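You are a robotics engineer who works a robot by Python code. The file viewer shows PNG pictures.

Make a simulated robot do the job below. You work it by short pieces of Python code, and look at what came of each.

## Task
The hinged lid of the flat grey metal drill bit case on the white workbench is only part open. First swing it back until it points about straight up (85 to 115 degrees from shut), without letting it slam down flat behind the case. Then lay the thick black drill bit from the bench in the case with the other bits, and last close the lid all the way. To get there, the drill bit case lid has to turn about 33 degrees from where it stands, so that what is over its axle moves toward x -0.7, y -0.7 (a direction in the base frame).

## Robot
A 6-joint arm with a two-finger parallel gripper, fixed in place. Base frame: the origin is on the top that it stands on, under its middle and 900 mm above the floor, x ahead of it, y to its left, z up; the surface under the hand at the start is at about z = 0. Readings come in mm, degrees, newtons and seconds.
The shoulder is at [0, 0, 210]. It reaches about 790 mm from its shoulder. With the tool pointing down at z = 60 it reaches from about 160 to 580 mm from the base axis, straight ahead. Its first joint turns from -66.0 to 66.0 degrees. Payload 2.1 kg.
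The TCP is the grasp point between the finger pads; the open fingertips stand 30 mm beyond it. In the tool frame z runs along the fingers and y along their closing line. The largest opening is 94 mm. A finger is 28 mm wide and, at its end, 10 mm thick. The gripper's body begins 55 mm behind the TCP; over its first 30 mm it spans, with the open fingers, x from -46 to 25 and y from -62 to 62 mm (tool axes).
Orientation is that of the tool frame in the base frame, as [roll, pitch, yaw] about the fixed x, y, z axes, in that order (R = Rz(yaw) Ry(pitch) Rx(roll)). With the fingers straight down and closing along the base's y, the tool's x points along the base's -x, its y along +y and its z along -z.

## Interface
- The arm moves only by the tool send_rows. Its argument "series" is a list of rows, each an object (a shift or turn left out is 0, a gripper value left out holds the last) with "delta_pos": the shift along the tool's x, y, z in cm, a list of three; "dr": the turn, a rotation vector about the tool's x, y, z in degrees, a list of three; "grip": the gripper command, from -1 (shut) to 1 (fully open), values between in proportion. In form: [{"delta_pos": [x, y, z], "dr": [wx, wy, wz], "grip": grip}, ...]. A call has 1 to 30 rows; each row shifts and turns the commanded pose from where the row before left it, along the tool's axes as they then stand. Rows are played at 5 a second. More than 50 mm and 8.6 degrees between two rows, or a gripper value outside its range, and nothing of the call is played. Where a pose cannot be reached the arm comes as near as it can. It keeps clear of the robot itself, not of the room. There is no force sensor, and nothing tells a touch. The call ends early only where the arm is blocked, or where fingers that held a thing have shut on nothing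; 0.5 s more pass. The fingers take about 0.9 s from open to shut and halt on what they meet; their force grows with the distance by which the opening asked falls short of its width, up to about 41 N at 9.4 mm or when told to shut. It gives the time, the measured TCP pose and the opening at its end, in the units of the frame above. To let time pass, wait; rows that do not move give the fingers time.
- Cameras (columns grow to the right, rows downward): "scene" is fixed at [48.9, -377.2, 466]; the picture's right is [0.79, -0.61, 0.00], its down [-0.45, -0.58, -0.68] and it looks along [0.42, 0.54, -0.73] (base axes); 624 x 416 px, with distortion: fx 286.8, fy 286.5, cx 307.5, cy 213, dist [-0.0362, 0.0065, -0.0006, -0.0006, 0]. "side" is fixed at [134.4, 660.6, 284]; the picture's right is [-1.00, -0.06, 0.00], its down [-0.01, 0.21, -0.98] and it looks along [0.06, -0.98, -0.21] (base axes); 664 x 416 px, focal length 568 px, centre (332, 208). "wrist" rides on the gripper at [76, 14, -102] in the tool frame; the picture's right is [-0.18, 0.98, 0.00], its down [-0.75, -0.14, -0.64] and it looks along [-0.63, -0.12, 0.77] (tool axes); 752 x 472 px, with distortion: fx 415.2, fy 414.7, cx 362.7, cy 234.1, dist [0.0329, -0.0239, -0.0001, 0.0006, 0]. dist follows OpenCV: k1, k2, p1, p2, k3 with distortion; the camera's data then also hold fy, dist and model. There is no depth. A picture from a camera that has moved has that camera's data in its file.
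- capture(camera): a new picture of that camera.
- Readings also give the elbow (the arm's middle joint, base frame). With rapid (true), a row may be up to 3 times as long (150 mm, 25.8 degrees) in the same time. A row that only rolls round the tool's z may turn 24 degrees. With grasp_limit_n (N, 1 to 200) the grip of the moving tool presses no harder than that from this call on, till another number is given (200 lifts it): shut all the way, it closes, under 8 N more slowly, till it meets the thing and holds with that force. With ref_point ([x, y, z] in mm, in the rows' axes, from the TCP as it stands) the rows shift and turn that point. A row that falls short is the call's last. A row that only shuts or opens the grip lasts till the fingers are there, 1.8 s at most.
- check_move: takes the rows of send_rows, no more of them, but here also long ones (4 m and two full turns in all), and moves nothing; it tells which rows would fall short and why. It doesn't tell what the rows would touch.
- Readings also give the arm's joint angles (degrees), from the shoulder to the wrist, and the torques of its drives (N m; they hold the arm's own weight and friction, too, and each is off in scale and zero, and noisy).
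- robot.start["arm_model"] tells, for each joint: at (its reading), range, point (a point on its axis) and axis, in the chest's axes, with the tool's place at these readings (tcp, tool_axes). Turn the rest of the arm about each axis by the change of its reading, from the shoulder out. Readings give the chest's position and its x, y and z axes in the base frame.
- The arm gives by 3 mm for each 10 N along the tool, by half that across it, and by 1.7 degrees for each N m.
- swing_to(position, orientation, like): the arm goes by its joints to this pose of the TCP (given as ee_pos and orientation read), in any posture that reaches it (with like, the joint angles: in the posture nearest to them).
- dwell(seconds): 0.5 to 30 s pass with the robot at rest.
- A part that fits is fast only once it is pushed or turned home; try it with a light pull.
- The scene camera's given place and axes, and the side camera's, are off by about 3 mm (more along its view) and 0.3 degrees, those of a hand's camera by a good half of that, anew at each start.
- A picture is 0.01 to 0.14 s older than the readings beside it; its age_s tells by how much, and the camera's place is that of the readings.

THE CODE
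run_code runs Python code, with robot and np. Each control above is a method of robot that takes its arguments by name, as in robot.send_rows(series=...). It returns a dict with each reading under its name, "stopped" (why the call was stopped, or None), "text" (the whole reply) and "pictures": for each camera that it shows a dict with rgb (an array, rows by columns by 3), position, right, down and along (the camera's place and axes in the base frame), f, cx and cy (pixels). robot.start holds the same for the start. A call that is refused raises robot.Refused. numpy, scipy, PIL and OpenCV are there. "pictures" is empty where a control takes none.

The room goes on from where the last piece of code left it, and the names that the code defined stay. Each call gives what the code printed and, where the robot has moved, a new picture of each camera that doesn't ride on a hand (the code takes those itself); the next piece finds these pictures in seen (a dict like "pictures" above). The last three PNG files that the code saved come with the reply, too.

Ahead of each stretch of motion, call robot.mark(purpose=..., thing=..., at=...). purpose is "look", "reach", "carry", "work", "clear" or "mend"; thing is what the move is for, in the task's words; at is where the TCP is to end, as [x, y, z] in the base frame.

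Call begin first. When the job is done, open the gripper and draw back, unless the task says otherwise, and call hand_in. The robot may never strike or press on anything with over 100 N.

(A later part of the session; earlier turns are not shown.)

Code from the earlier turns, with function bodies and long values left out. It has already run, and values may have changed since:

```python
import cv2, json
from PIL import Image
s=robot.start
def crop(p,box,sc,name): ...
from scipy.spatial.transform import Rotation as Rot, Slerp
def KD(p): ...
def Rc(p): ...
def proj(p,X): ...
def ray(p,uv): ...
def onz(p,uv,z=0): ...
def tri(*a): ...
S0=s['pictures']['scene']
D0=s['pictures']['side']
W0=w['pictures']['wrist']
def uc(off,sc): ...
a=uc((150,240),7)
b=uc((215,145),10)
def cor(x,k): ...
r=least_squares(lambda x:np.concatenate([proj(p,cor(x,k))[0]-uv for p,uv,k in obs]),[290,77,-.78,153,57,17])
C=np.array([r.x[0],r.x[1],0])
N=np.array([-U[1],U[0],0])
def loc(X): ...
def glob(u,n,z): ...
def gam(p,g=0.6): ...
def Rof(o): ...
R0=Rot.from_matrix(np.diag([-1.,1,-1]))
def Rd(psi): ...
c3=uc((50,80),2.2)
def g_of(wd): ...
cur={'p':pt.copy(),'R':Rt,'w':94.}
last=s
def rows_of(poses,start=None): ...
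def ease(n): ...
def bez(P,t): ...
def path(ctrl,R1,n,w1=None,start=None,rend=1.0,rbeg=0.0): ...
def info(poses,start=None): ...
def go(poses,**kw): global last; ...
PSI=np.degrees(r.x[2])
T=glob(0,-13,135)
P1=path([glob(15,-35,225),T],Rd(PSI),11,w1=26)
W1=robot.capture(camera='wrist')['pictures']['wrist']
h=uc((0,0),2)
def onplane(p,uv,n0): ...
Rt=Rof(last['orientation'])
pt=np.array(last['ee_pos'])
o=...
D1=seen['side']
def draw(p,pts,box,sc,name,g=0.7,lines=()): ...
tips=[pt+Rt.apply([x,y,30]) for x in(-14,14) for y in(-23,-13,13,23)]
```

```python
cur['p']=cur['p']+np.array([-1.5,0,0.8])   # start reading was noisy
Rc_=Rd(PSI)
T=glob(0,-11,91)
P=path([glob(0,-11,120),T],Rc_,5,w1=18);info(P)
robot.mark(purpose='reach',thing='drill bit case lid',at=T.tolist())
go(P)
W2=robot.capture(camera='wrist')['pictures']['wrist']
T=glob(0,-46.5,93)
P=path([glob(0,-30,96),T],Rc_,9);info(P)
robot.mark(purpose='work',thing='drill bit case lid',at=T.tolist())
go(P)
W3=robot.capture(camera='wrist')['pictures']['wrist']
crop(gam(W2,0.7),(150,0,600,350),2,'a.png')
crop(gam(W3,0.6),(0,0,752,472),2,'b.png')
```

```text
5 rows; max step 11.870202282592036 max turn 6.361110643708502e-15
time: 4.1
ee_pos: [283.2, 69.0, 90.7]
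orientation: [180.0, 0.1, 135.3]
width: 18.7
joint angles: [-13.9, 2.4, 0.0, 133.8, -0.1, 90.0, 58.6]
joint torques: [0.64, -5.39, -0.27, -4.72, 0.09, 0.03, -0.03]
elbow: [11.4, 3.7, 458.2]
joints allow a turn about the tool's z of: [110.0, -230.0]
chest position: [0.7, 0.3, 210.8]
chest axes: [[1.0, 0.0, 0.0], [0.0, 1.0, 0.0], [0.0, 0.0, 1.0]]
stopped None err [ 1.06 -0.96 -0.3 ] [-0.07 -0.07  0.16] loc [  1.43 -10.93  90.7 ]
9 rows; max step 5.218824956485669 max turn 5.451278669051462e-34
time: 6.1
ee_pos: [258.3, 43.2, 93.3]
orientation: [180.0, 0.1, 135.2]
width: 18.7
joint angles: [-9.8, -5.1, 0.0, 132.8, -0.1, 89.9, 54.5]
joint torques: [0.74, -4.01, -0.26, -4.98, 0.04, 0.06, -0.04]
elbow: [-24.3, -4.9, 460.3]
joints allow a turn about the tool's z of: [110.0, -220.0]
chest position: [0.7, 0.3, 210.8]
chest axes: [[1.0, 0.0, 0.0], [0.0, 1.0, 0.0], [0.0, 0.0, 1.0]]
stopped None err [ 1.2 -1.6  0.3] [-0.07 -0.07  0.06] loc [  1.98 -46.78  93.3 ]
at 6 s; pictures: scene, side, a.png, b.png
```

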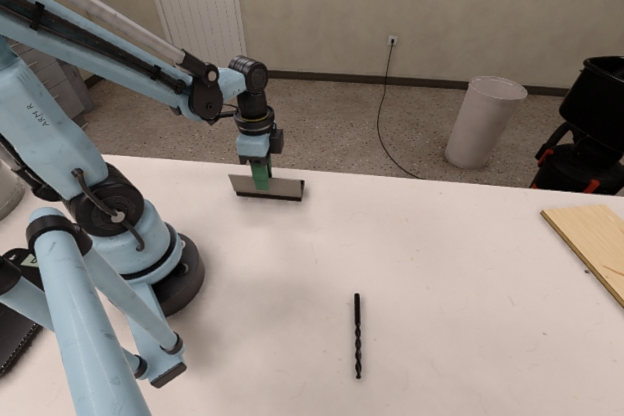

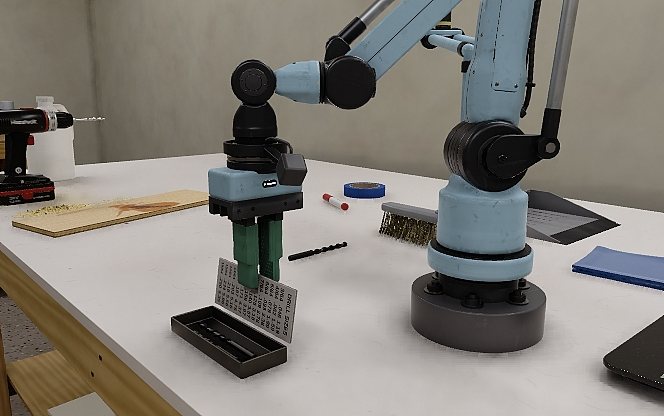

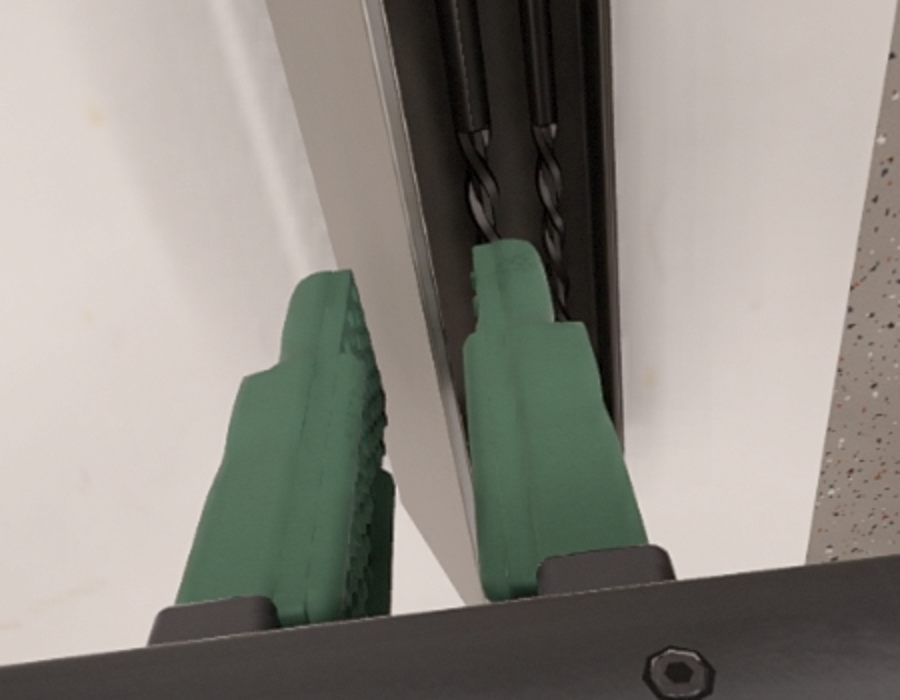

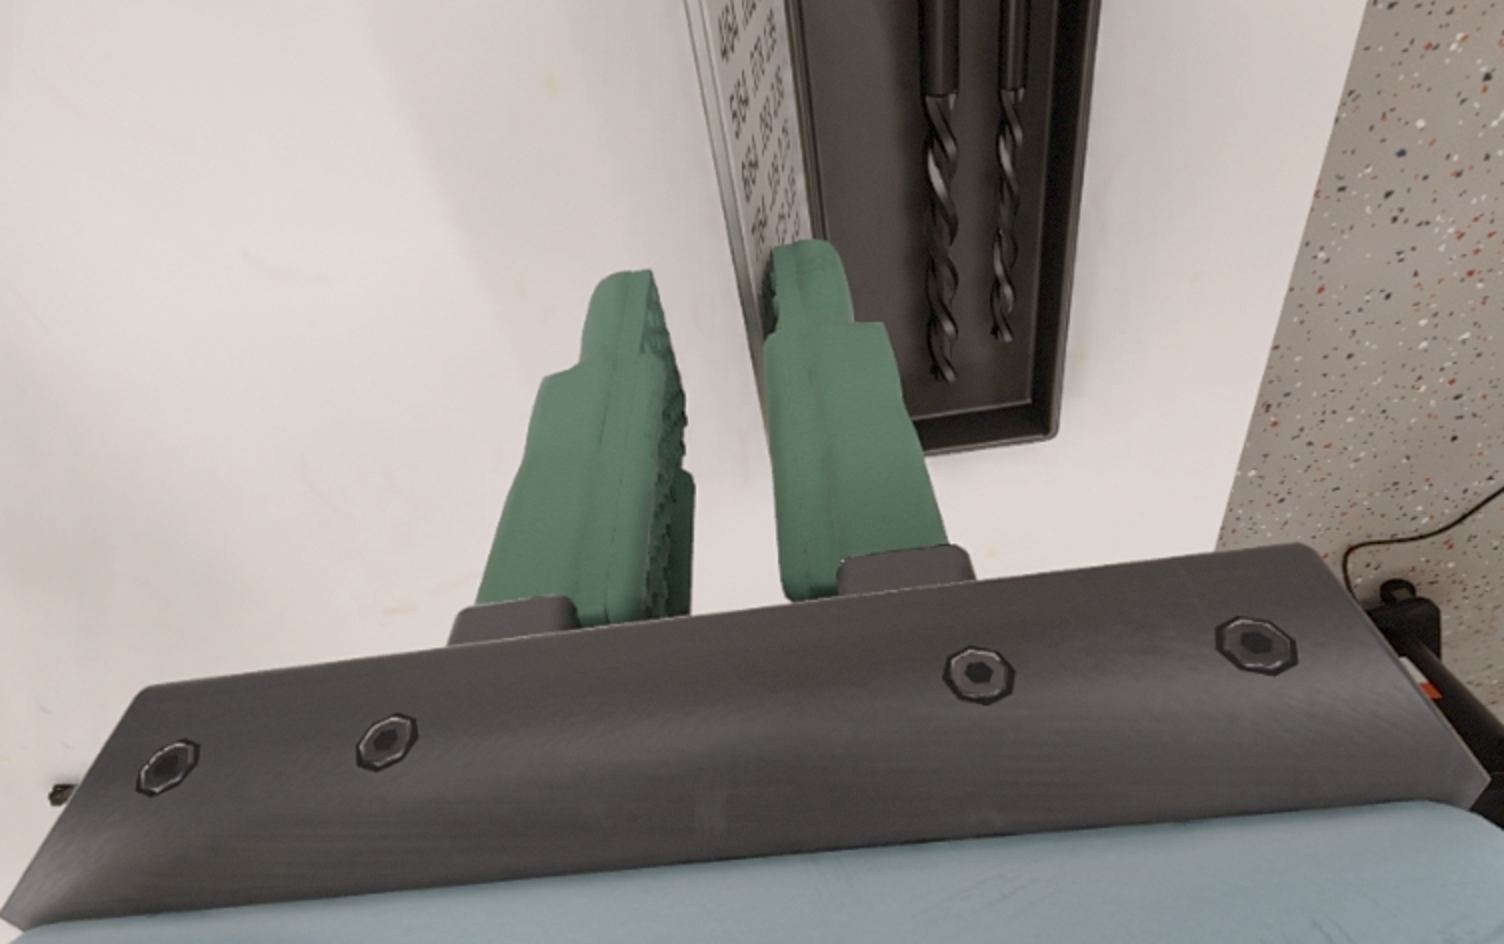

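```python
D2=seen['side'];S2=seen['scene'];L3=last
crop(gam(D2,.8),(150,240,310,390),7,'a.png')
crop(gam(S2,.8),(215,145,325,220),10,'b.png')
crop(gam(W3,.5),(330,0,570,250),4,'c.png')
for W,L in [(W3,last)]:
    print(Rof(L['orientation']).inv().apply(W['position']-np.array(L['ee_pos'])))
print(loc(W1['position']),loc(W2['position']),loc(W3['position']))
```

```text
[  77.48   14.91 -102.34]
[-77.6   -0.42 237.1 ] [-76.6   3.4 193.8] [-75.7  -31.96 195.5 ]
at 6 s; pictures: a.png, b.png, c.png
```

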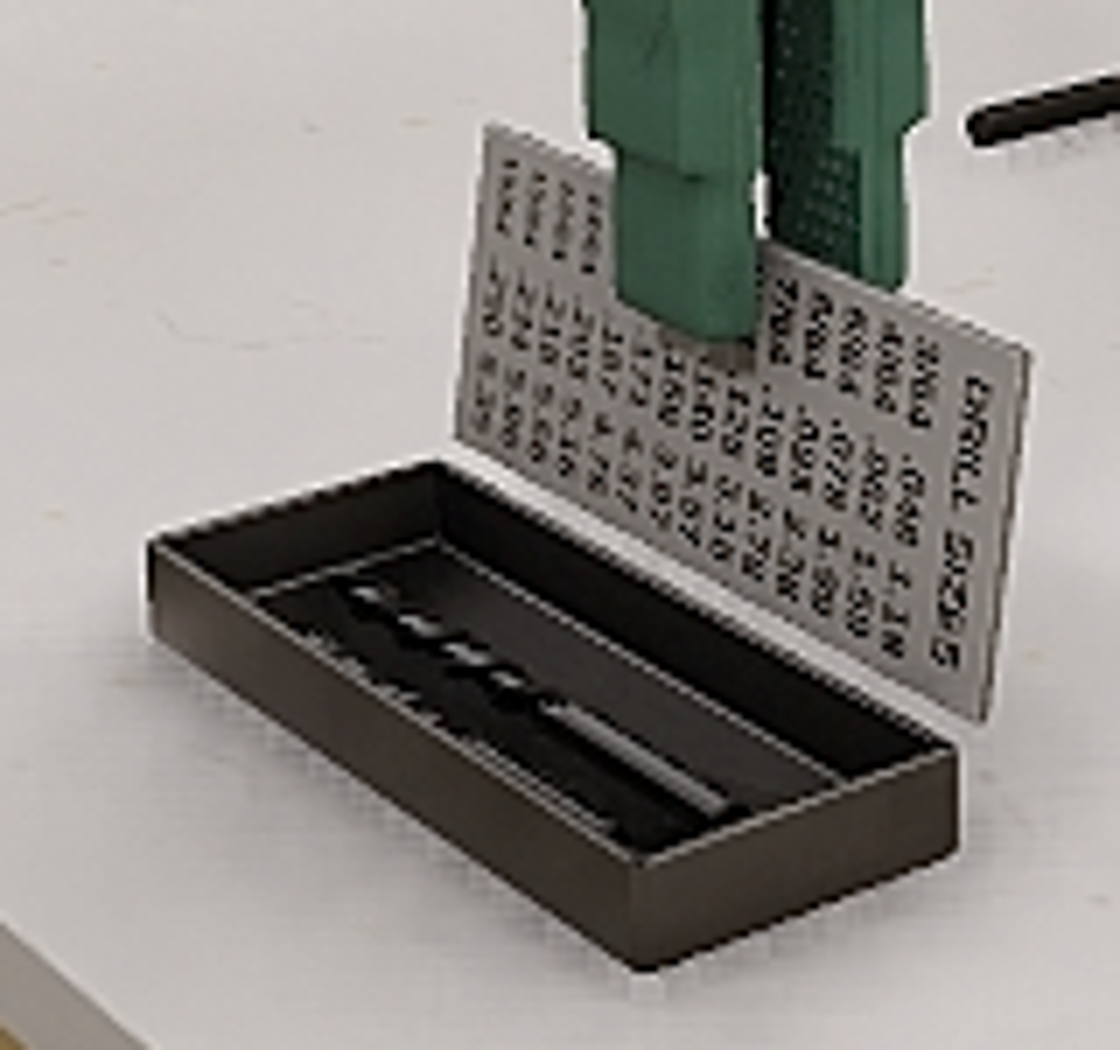

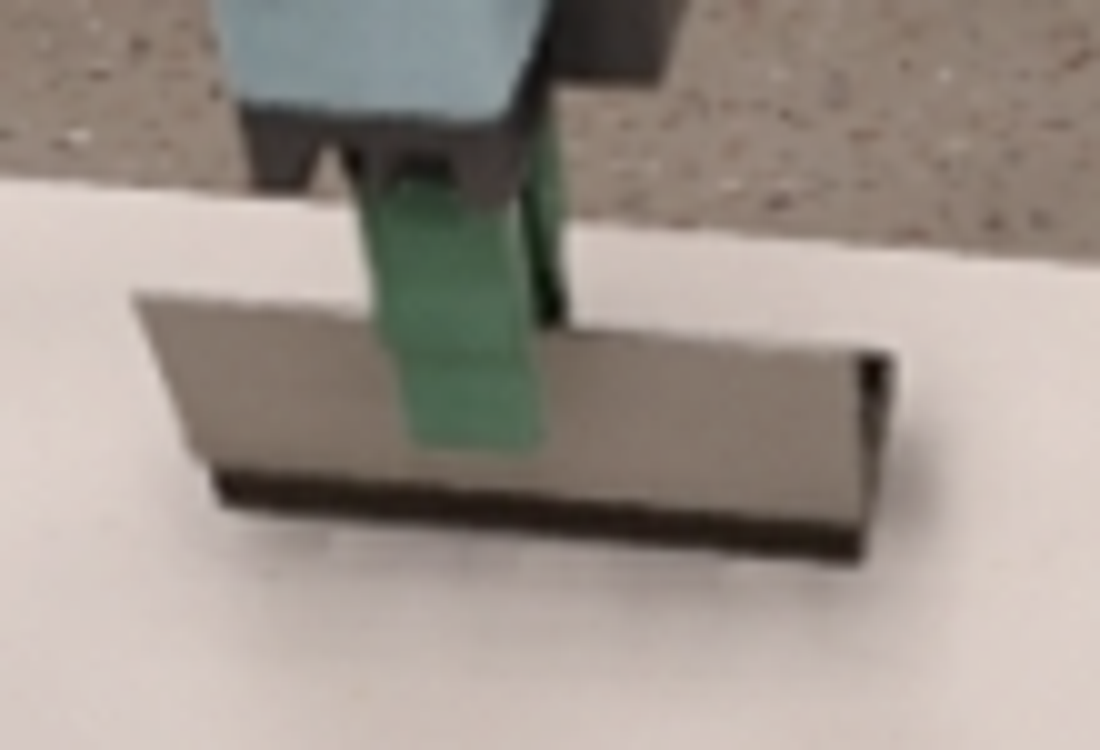

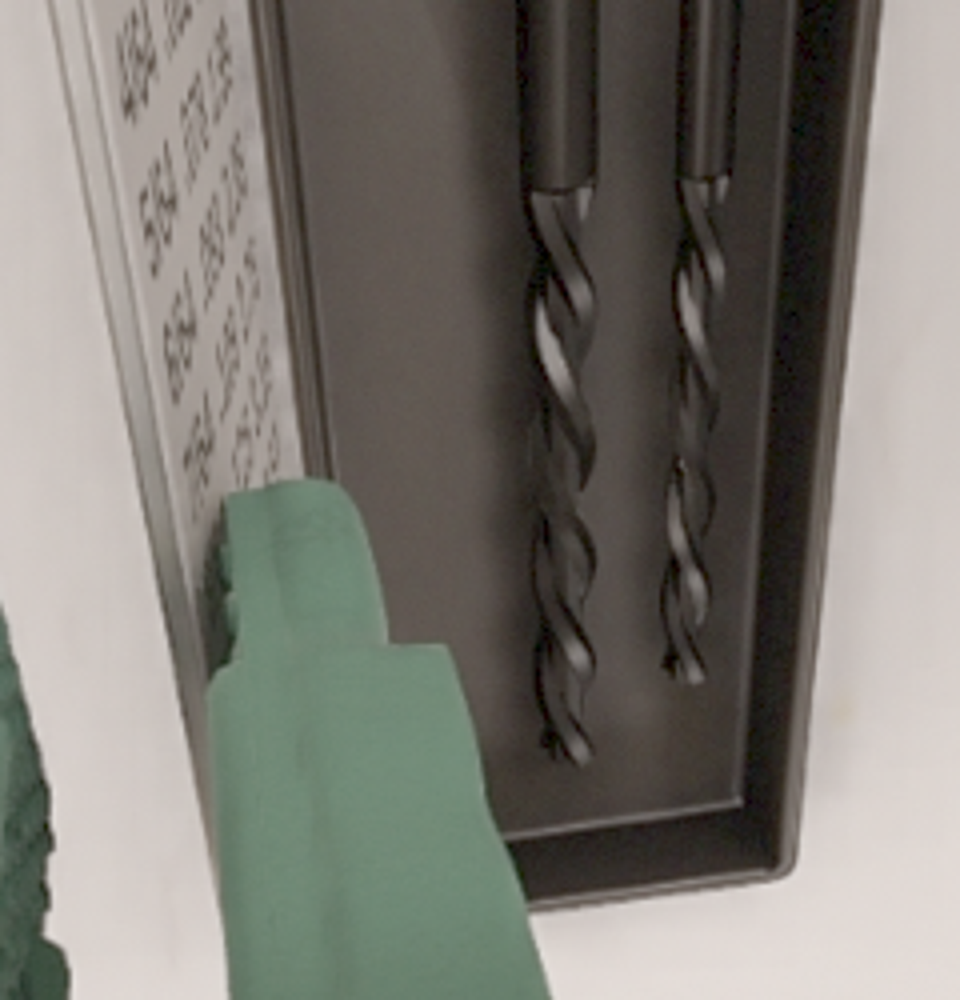

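```python
tf=loc(tri((D2,a(488,123)),(S2,b(860,352)))[0]);tn=loc(tri((D2,a(1031,350)),(S2,b(133,294)))[0])
hf=loc(tri((D2,a(456,436)),(S2,b(862,526)))[0]);hn=loc(tri((D2,a(987,722)),(S2,b(195,462)))[0])
print(tf,tn,hf,hn,[np.degrees(np.arctan2(t[2]-q[2],t[1]-q[1])) for t,q in((tf,hf),(tn,hn))])
k=uc((330,0),4)
for nm,q,z in [('back floor',(288,0),1.5),('back floor',(338,478),1.5),('back top in',(266,0),17),('back top in',(322,478),17),('back top out',(250,0),17),('back top out',(306,478),17),
 ('b8l',(518,0),5),('b8r',(600,0),5),('b8l',(524,190),5),('b8r',(598,185),5),('b8tip',(565,760),5),('b6',(710,0),4),('b6',(683,680),4),('floor corner',(741,802),1.5),('front floor',(793,0),1.5),('top corner',(797,878),17),('front top',(883,0),17),('end top',(530,912),17),('end floor',(505,838),1.5),('lid edge',(48,0),76),('lid edge',(205,830),76)]:
    print(nm,loc(onz(W3,k(*q),z)))
k2=uc((150,0),2)
print('b8 shank end',[loc(x) if i==0 else x for i,x in enumerate(tri((W3,k(561,188)),(W2,k2(474,131)),(W1,h(779,75))))])
print('b6 shank end',[loc(x) if i==0 else x for i,x in enumerate(tri((W3,k(704,178)),(W2,k2(544,125)),(W1,h(838,70))))])
print('corner',[loc(x) if i==0 else x for i,x in enumerate(tri((W3,k(797,878)),(D0,a(148,541)),(S0,b(895,355))))])
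for q in[(611,0),(624,440)]:print('W2 front',loc(onz(W2,k2(*q),17)))
```

```text
[ 79.96 -42.25  75.83] [-76.06 -42.59  76.17] [ 79.02 -33.68  18.57] [-76.11 -33.35  19.19] [np.float64(98.50943127974827), np.float64(99.21195631787923)]
back floor [-36.66 -22.94   1.5 ]
back floor [ 16.07 -23.14   1.5 ]
back top in [-40.16 -25.71  17.  ]
back top in [  8.41 -25.63  17.  ]
back top out [-40.44 -27.2   17.  ]
back top out [  8.07 -27.41  17.  ]
b8l [-33.07  -0.31   5.  ]
b8r [-31.53   7.81   5.  ]
b8l [-14.67  -0.23   5.  ]
b8r [-13.7   7.6   5. ]
b8tip [60.96  3.05  5.  ]
b6 [-29.22  18.95   4.  ]
b6 [51.66 18.75  4.  ]
floor corner [75.31 28.03  1.5 ]
front floor [-27.03  27.97   1.5 ]
top corner [77.56 31.27 17.  ]
front top [-29.34  31.51  17.  ]
end top [77.01 -4.32 17.  ]
end floor [75.62 -5.04  1.5 ]
lid edge [-54.43 -41.35  76.  ]
lid edge [ 11.75 -41.55  76.  ]
b8 shank end [array([-16.62,   2.38,  12.08]), [0.2, 0.2, 0.2]]
b6 shank end [array([-14.73,  17.14,  11.24]), [0.3, 0.2, 0.3]]
corner [array([77.31, 28.92, 16.5 ]), [2.4, 1.3, 1.8]]
W2 front [-37.06  31.21  17.  ]
W2 front [69.38 30.54 17.  ]
at 6 s; pictures: none, as the robot has not moved
```

```python
def curve(segs,R1,n,w1=None,rbeg=0.,rend=1.,start=None,lin=0.25):
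    st=start or cur;pts=[st['p']]
    for sg in segs:
        p0=pts[-1]
        pts+= [bez([p0]+list(sg),t) for t in np.linspace(0,1,101)[1:]]
    pts=np.array(pts);sl_=np.r_[0,np.cumsum(np.linalg.norm(np.diff(pts,axis=0),axis=1))];sl_/=sl_[-1]
    sl=Slerp([0,1],Rot.concatenate([st['R'],R1]));out=[]
    t=np.arange(1,n+1)/n
    for f in lin*t+(1-lin)*t*t*(3-2*t):
        tr=float(np.clip((f-rbeg)/(rend-rbeg),0,1))
        out.append((np.array([np.interp(f,sl_,pts[:,i]) for i in range(3)]),sl(tr),None if w1 is None else st['w']+(w1-st['w'])*tr))
    return out
E1=np.array([261,-243.7,5]);E2=np.array([170.2,-341,5]);bd=(E2-E1)/np.linalg.norm(E2-E1)
psib=np.degrees(np.arctan2(bd[1],bd[0]));print(psib)
G=E1+38*bd;T=np.array([G[0],G[1],72.])
P=curve([[glob(0,-44,120)],[glob(0,-42,175),T+[0,15,110],T]],Rd(psib),18,w1=34,rbeg=0.05,rend=0.97)
print(robot.check_move(series=info(P))['text'])
for q in P[:6]:print(loc(q[0]),q[2],np.degrees((q[1]*cur['R'].inv()).magnitude()))
```

```text
-133.02086957212526
18 rows; max step 29.980453439639486 max turn 7.295313906196646
every row is in reach
[ -0.   -45.75 101.07] 18.0 0.0
[ -0.   -44.56 113.98] 18.060833780640543 0.3351900983928194
[  2.52 -46.62 130.34] 18.82125603864734 4.525066328303041
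[ 13.55 -59.25 142.43] 19.742708892467345 9.602210465723672
[ 28.26 -76.39 150.17] 20.79835390946502 15.418744526069645
[ 45.05 -96.04 155.19] 21.96135265700483 21.826790524755864
at 6 s; pictures: scene, side
```

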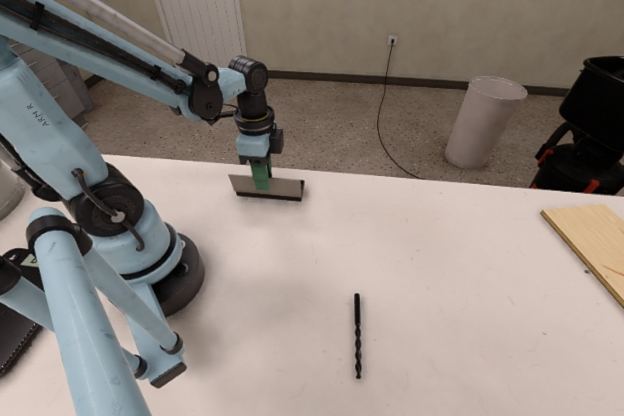

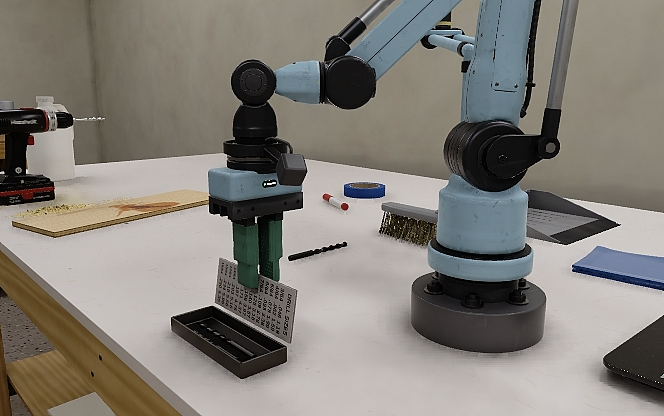

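```python
robot.mark(purpose='reach',thing='thick black drill bit',at=T.tolist())
go(P)
W4=robot.capture(camera='wrist')['pictures']['wrist']
draw(W4,[E1,E2,G],(0,0,752,472),2,'a.png')
print(W4['position']-cur['R'].apply([76,14,-102]),cur['p'])
```

```text
time: 10.2
ee_pos: [235.8, -272.8, 71.4]
orientation: [-179.8, -0.4, 46.8]
width: 33.9
joint angles: [49.3, 19.8, 0.0, 135.0, 0.2, 90.1, 83.9]
joint torques: [0.0, -7.21, -0.29, -4.68, 0.01, 0.04, 0.01]
elbow: [53.9, -61.6, 445.5]
joints allow a turn about the tool's z of: [80.0, -250.0]
chest position: [0.7, 0.3, 210.8]
chest axes: [[1.0, 0.0, 0.0], [0.0, 1.0, 0.0], [0.0, 0.0, 1.0]]
stopped None err [ 0.73 -1.32 -0.6 ] [ 0.43 -0.13 -0.18] loc [ 208.94 -286.64   71.4 ]
[ 237.51 -273.61   73.8 ] [ 235.07 -271.48   72.  ]
at 10 s; pictures: scene, side, a.png
```

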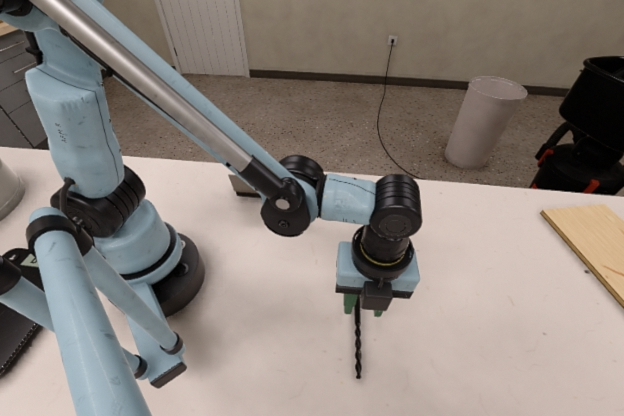

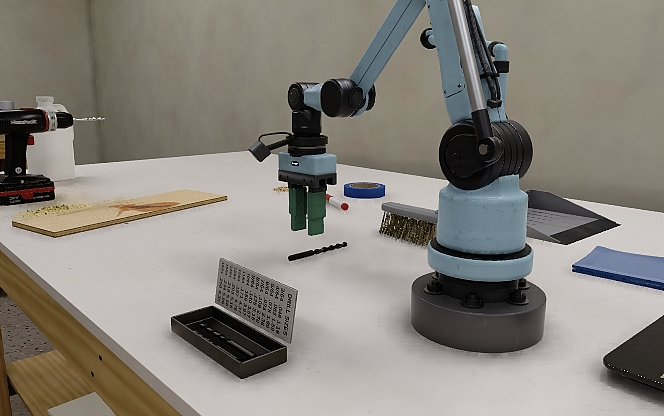

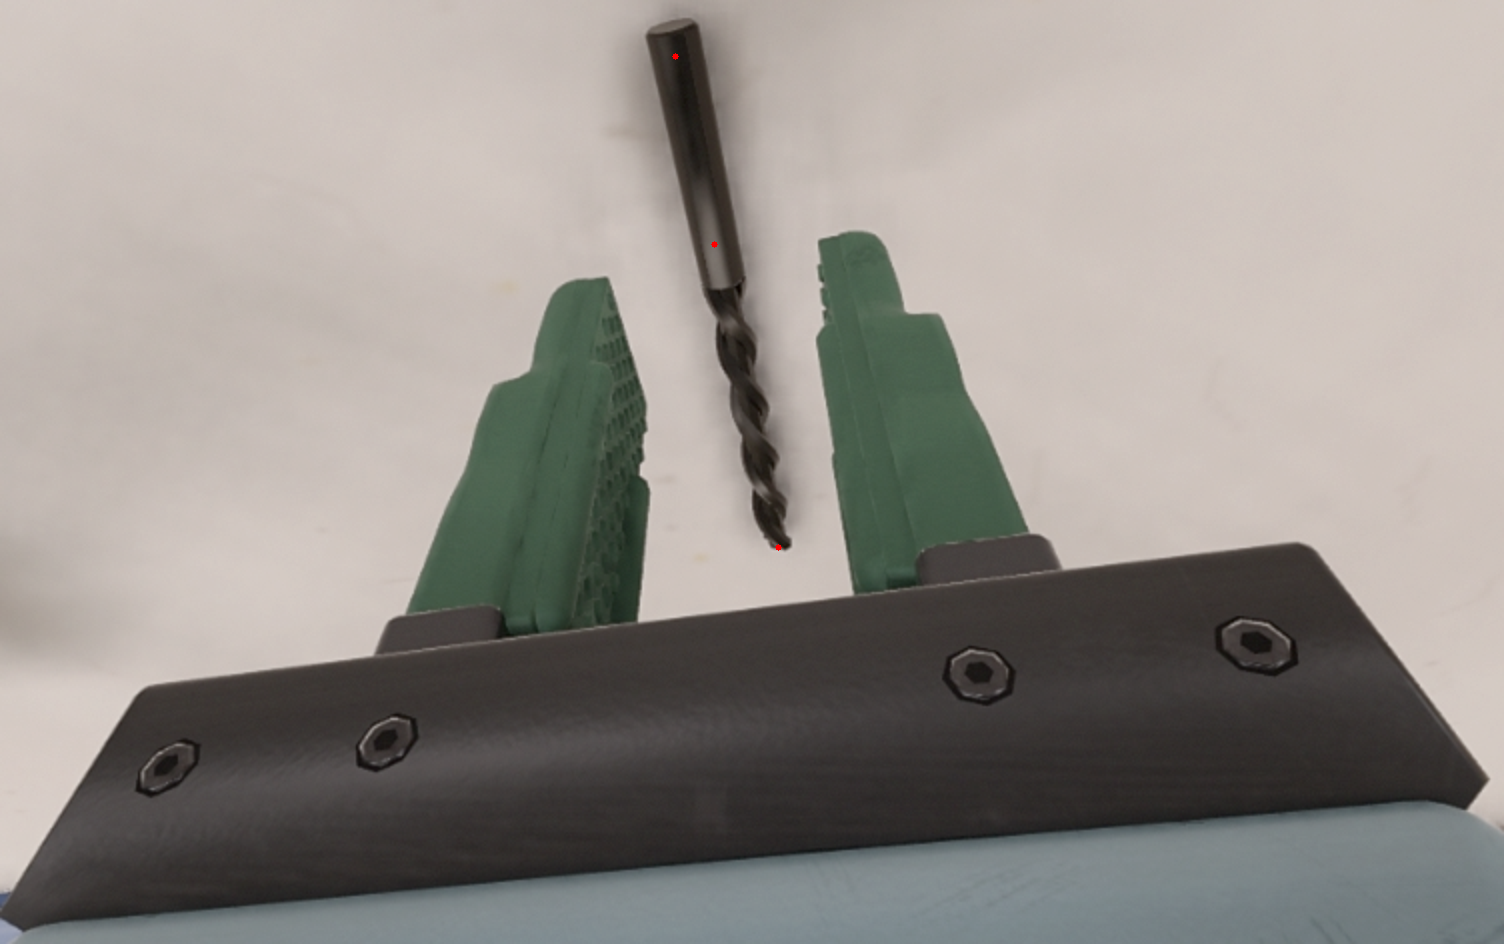

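```python
Rt=Rof(last['orientation']);pt=np.array(last['ee_pos'])
print('cam in tool',Rt.inv().apply(W4['position']-pt))
pc=W4['position']-Rt.apply([76.3,14,-102]);print('tcp by cam',pc)
for q in [(671,27),(724,283),(780,546),(646,35),(697,24),(703,288),(745,280)]:
    X=onz(W4,h(*q),5);print(q,X,cur['R'].inv().apply(X-pc))
tips=[pt+Rt.apply([x,y,30]) for x in(-14,14) for y in(-27,-17,17,27)]
draw(seen['side'],tips+[E1,E2],(270,180,360,275),10,'a.png')
```

```text
cam in tool [  77.35   15.2  -103.92]
tcp by cam [ 237.39 -272.87   73.32]
(671, 27) [ 264.65 -240.42    5.  ] [42.32 -2.21 68.32]
(724, 283) [ 228.79 -278.76    5.  ] [-10.17  -2.28  68.32]
(780, 546) [ 170.96 -341.1     5.  ] [-95.2   -2.02  68.32]
(646, 35) [ 260.8  -237.42    5.  ] [41.89 -7.07 68.32]
(697, 24) [ 267.89 -244.01    5.  ] [41.91  2.61 68.32]
(703, 288) [ 224.98 -275.66    5.  ] [-10.51  -7.17  68.32]
(745, 280) [ 232.17 -282.13    5.  ] [-10.33   2.49  68.32]
at 10 s; pictures: a.png
```

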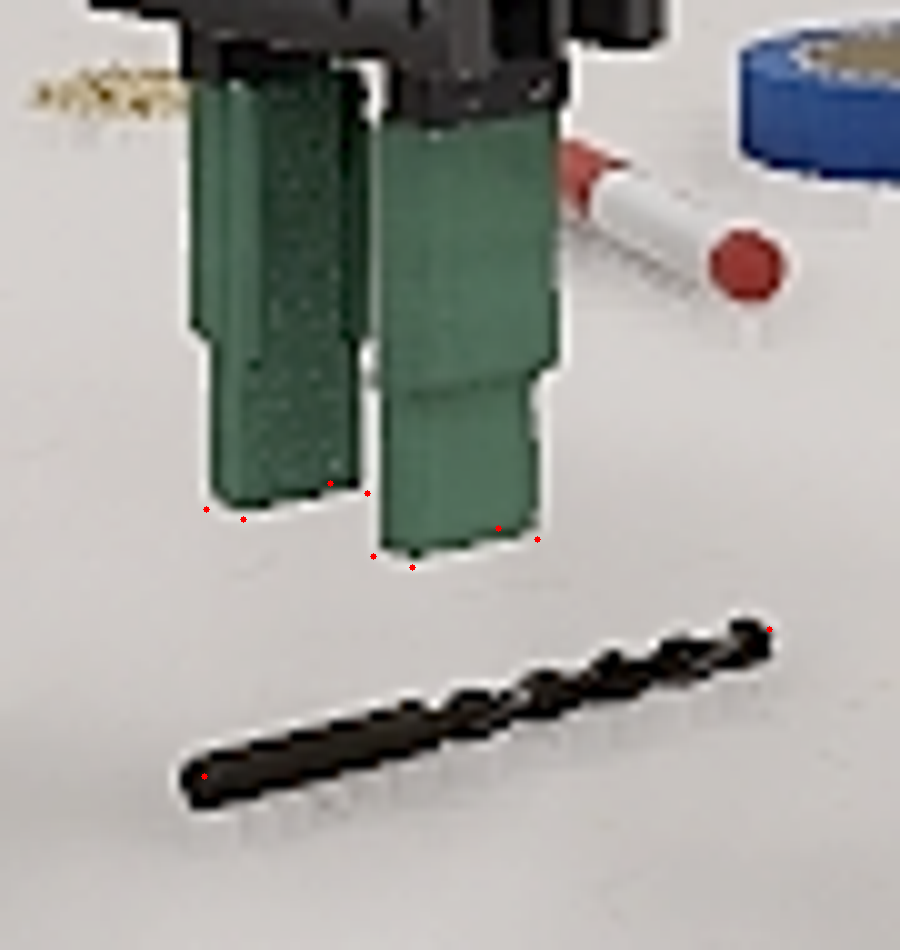

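```python
T=cur['p']+cur['R'].apply([4.5,-1.9,0]);T[2]=31.5
P=path([[T[0],T[1],55],T],cur['R'],6,w1=24);info(P)
robot.mark(purpose='reach',thing='thick black drill bit',at=T.tolist())
go(P)
W5=robot.capture(camera='wrist')['pictures']['wrist']
D5=robot.capture(camera='side')['pictures']['side']
Rt=Rof(last['orientation']);pt=np.array(last['ee_pos']);pc=W5['position']-Rt.apply([76.3,14,-102]);print('tcp by cam',pc)
draw(W5,[],(0,0,752,472),2,'a.png')
draw(D5,[],(275,215,355,275),12,'b.png')
```

```text
6 rows; max step 9.037577900908872 max turn 0.0
time: 11.8
ee_pos: [238.6, -266.6, 31.7]
orientation: [-179.9, -0.3, 46.8]
width: 23.8
joint angles: [48.6, 27.2, 0.0, 144.9, 0.2, 90.0, 84.6]
joint torques: [0.58, -7.39, -0.32, -3.77, 0.08, 0.06, -0.03]
elbow: [74.8, -84.8, 432.3]
joints allow a turn about the tool's z of: [80.0, -250.0]
chest position: [0.7, 0.3, 210.8]
chest axes: [[1.0, 0.0, 0.0], [0.0, 1.0, 0.0], [0.0, 0.0, 1.0]]
stopped None err [1.84 0.3  0.2 ] [ 0.29 -0.13 -0.18] loc [ 206.55 -280.27   31.7 ]
tcp by cam [ 237.4  -267.22   31.83]
at 12 s; pictures: scene, side, a.png, b.png
```

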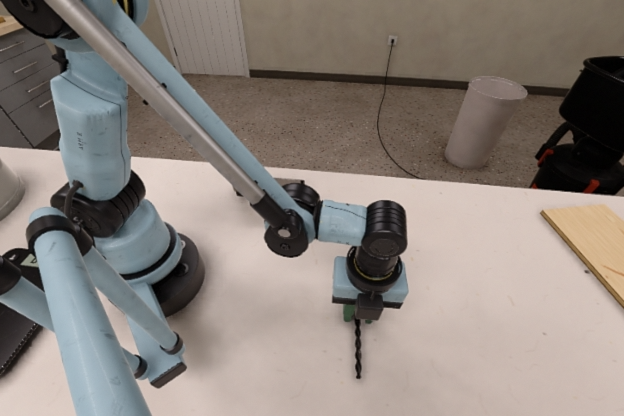

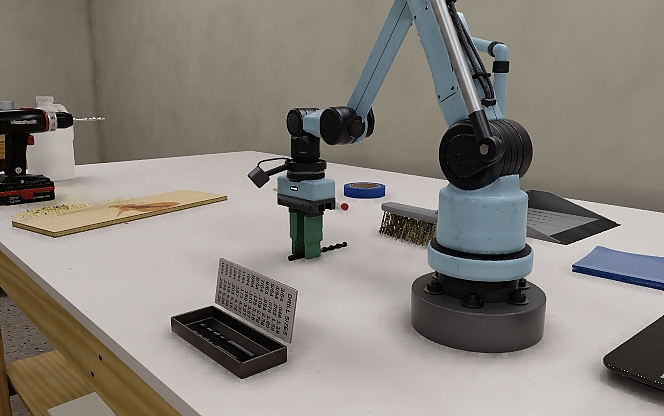

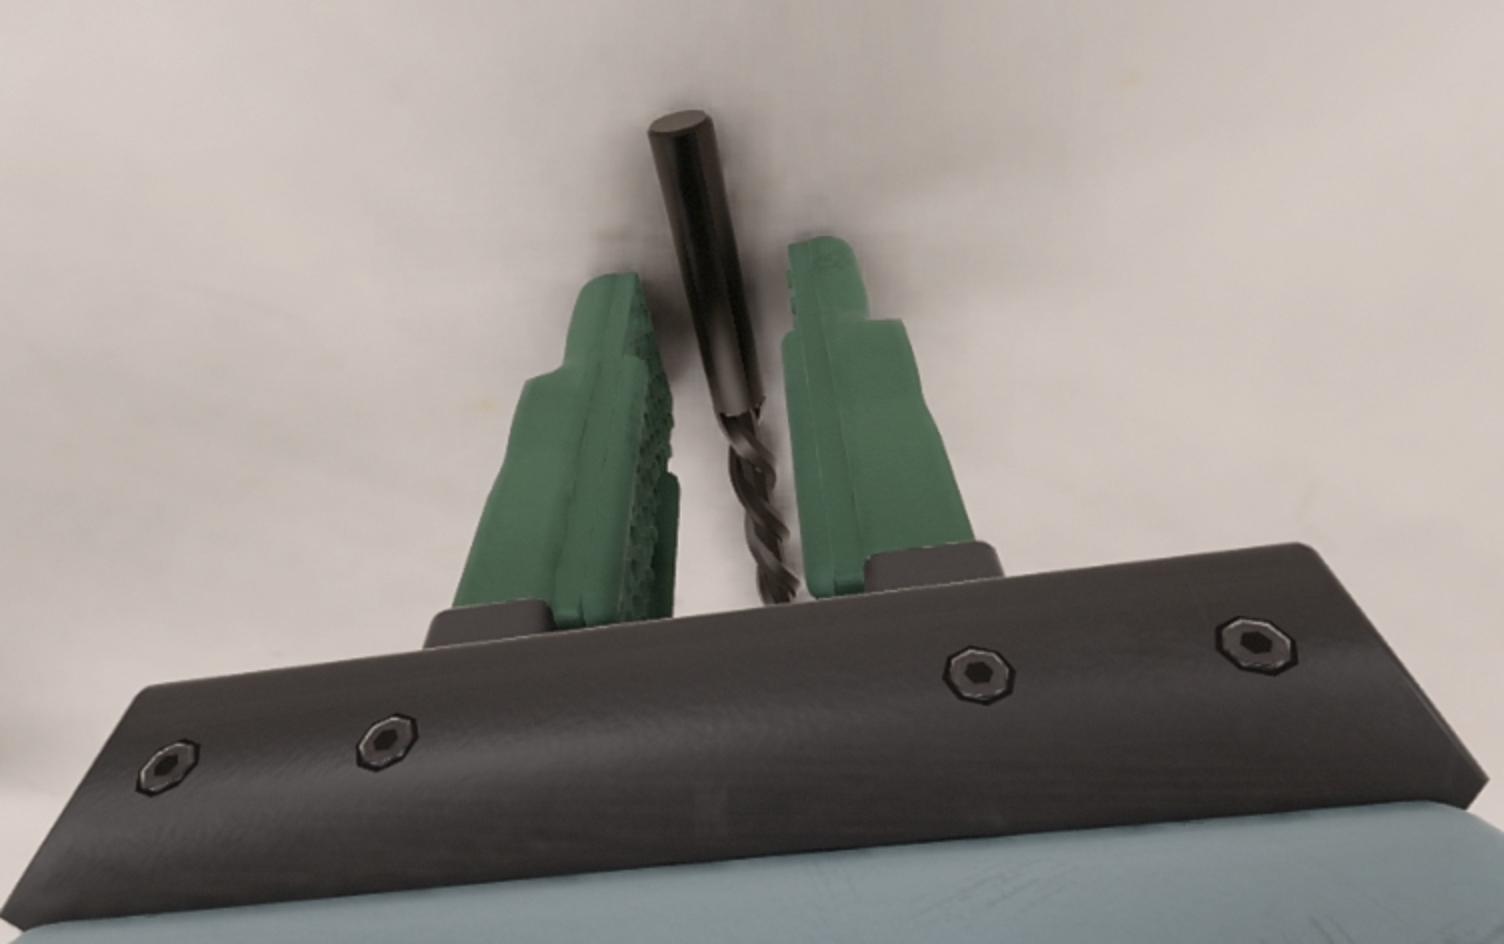

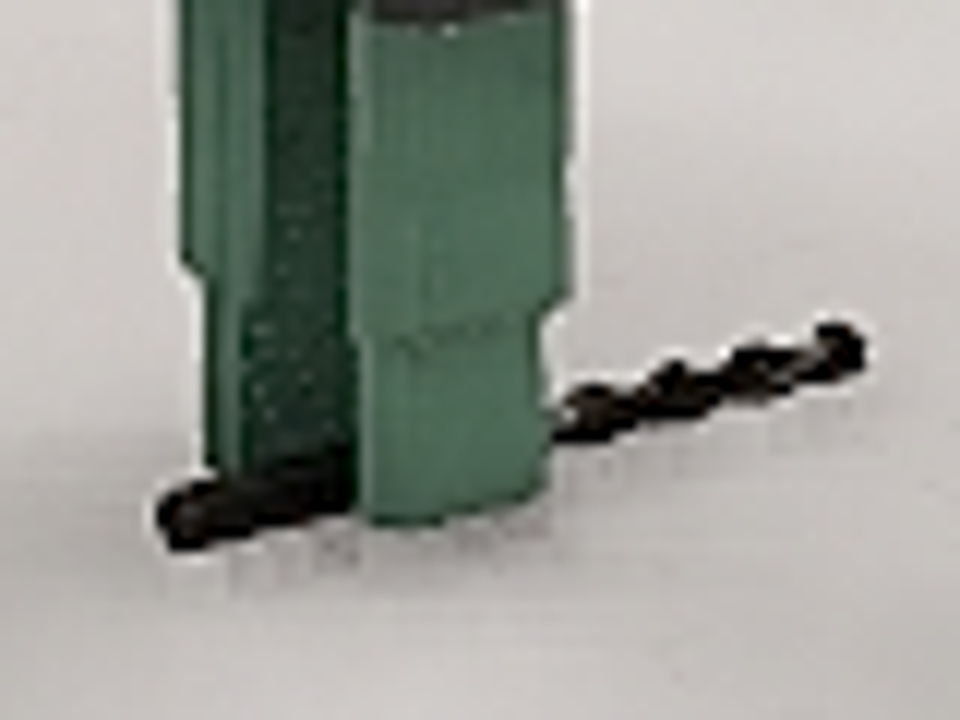

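```python
for qa,qb in [((671,27),(679,122)),((724,283),(741,405))]:
    X,e=tri((W4,h(*qa)),(W5,h(*qb)));print(X,e,cur['R'].inv().apply(X-pc),cur['R'].inv().apply(onz(W5,h(*qb),5)-pc))
print(np.linalg.norm(onz(W5,h(648,132),5)-onz(W5,h(711,118),5)))
last=robot.send_rows(series=[{'grip':-1}],grasp_limit_n=22);cur['w']=0.
print(last['text'])
W6=robot.capture(camera='wrist')['pictures']['wrist']
draw(W6,[],(220,20,500,320),3,'a.png')
```

```text
[ 265.19 -239.41   10.2 ] [0.8, 0.8] [39.3   1.34 21.63] [37.87 -0.04 26.83]
[ 229.38 -277.37    7.78] [0.8, 0.8] [-12.89   1.05  24.05] [-14.82  -0.05  26.83]
9.731901225460598
time: 13.2
ee_pos: [238.6, -266.6, 31.4]
orientation: [-179.9, -0.3, 46.8]
width: 8.2
joint angles: [48.6, 27.2, 0.0, 144.9, 0.2, 90.0, 84.6]
joint torques: [0.34, -7.66, -0.4, -4.06, -0.04, 0.06, 0.0]
elbow: [74.8, -84.8, 432.3]
joints allow a turn about the tool's z of: [80.0, -250.0]
chest position: [0.7, 0.3, 210.8]
chest axes: [[1.0, 0.0, 0.0], [0.0, 1.0, 0.0], [0.0, 0.0, 1.0]]
at 13 s; pictures: scene, side, a.png
```

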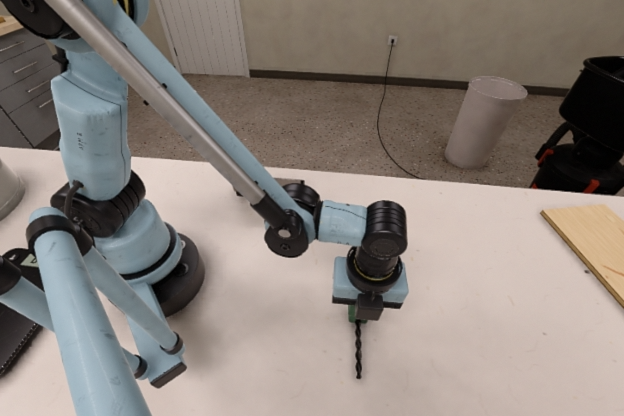

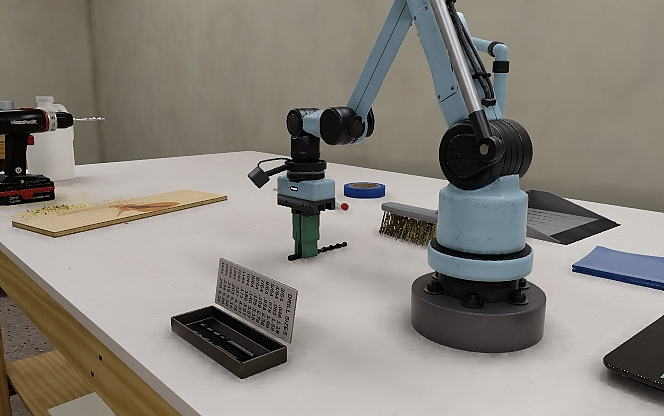

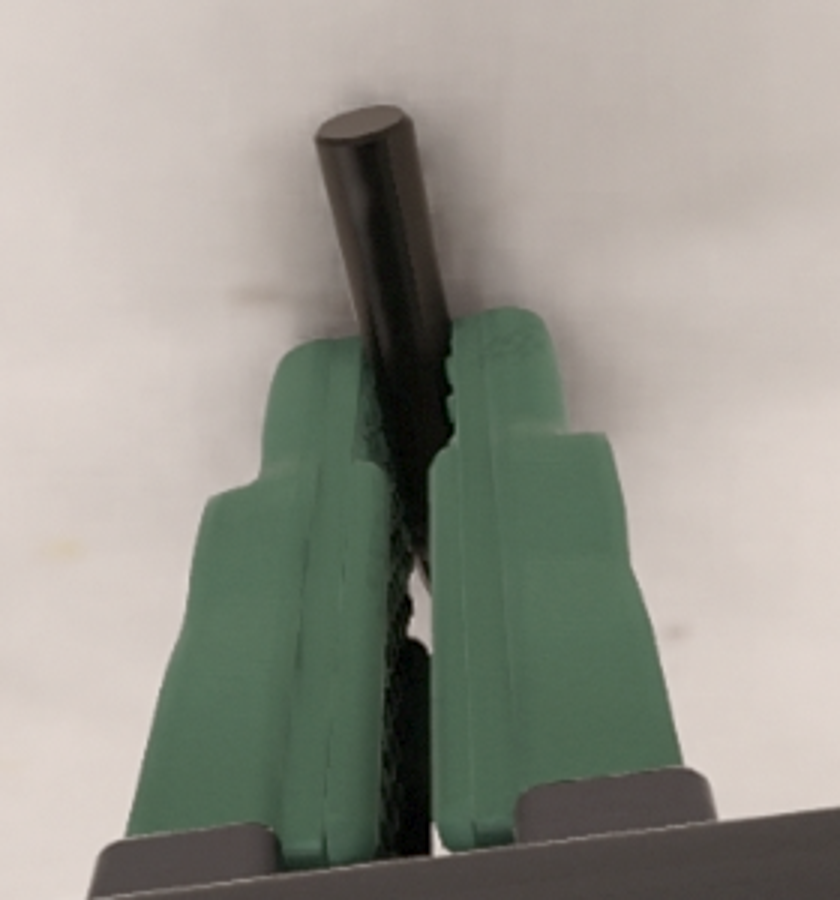

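```python
Rp=Rot.from_rotvec(N*3.5,degrees=True)*Rd(PSI)
T=glob(-27,-5,76)
p0=cur['p']
P=curve([[p0+[0,0,20]],[p0+[0,0,140],glob(-27,-5,215),glob(-27,-5,110)],[T]],Rp,24,rbeg=0.05,rend=0.8,lin=0.2)
rows=info(P);ck=robot.check_move(series=rows)['text'];print(ck)
# clearance of bit and fingers from the lid (as a plate n -43..-28, z<77, |u|<80)
def clear(P):
    m=1e9;pp=cur['p']
    for q,Q,_ in P:
        for f in (.33,.66,1):
            X=np.array([loc(pp+(q-pp)*f+Q.apply(v)) for v in [[x,0,32] for x in range(-98,39,8)]+[[x,y,30] for x in(-14,14) for y in(-20,20)]])
            d=np.linalg.norm(np.maximum(0,np.maximum(np.array([-80,-43,0])-X,X-np.array([80,-30,77]))),axis=1).min();m=min(m,d)
        pp=q
    return m
print(clear(P))
if 'every row' in ck and clear(P)>3 and max(np.linalg.norm(r['dr']) for r in rows)<8.5:
    robot.mark(purpose='carry',thing='thick black drill bit',at=T.tolist())
    go(P)
    W7=robot.capture(camera='wrist')['pictures']['wrist'];D7=robot.capture(camera='side')['pictures']['side']
    draw(W7,[],(0,0,752,472),2,'a.png',g=.55);draw(D7,[],(150,240,310,390),7,'b.png')
```

```text
24 rows; max step 28.580357048401233 max turn 6.847484753333601
every row is in reach
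5.000000000000018
time: 18.3
ee_pos: [266.9, 93.3, 76.5]
orientation: [-180.0, -3.6, 135.1]
width: 8.1
joint angles: [-16.9, 5.5, 0.0, 138.5, 3.1, 91.7, 61.8]
joint torques: [0.52, -5.67, -0.23, -4.94, 0.11, 0.06, -0.02]
elbow: [24.9, 8.7, 459.7]
joints allow a turn about the tool's z of: [110.0, -230.0]
chest position: [0.7, 0.3, 210.8]
chest axes: [[1.0, 0.0, 0.0], [0.0, 1.0, 0.0], [0.0, 0.0, 1.0]]
stopped None err [-0.34  0.04  0.5 ] [ 0.07  0.07 -0.04] loc [-27.27  -5.21  76.5 ]
at 18 s; pictures: scene, side, a.png, b.png
```

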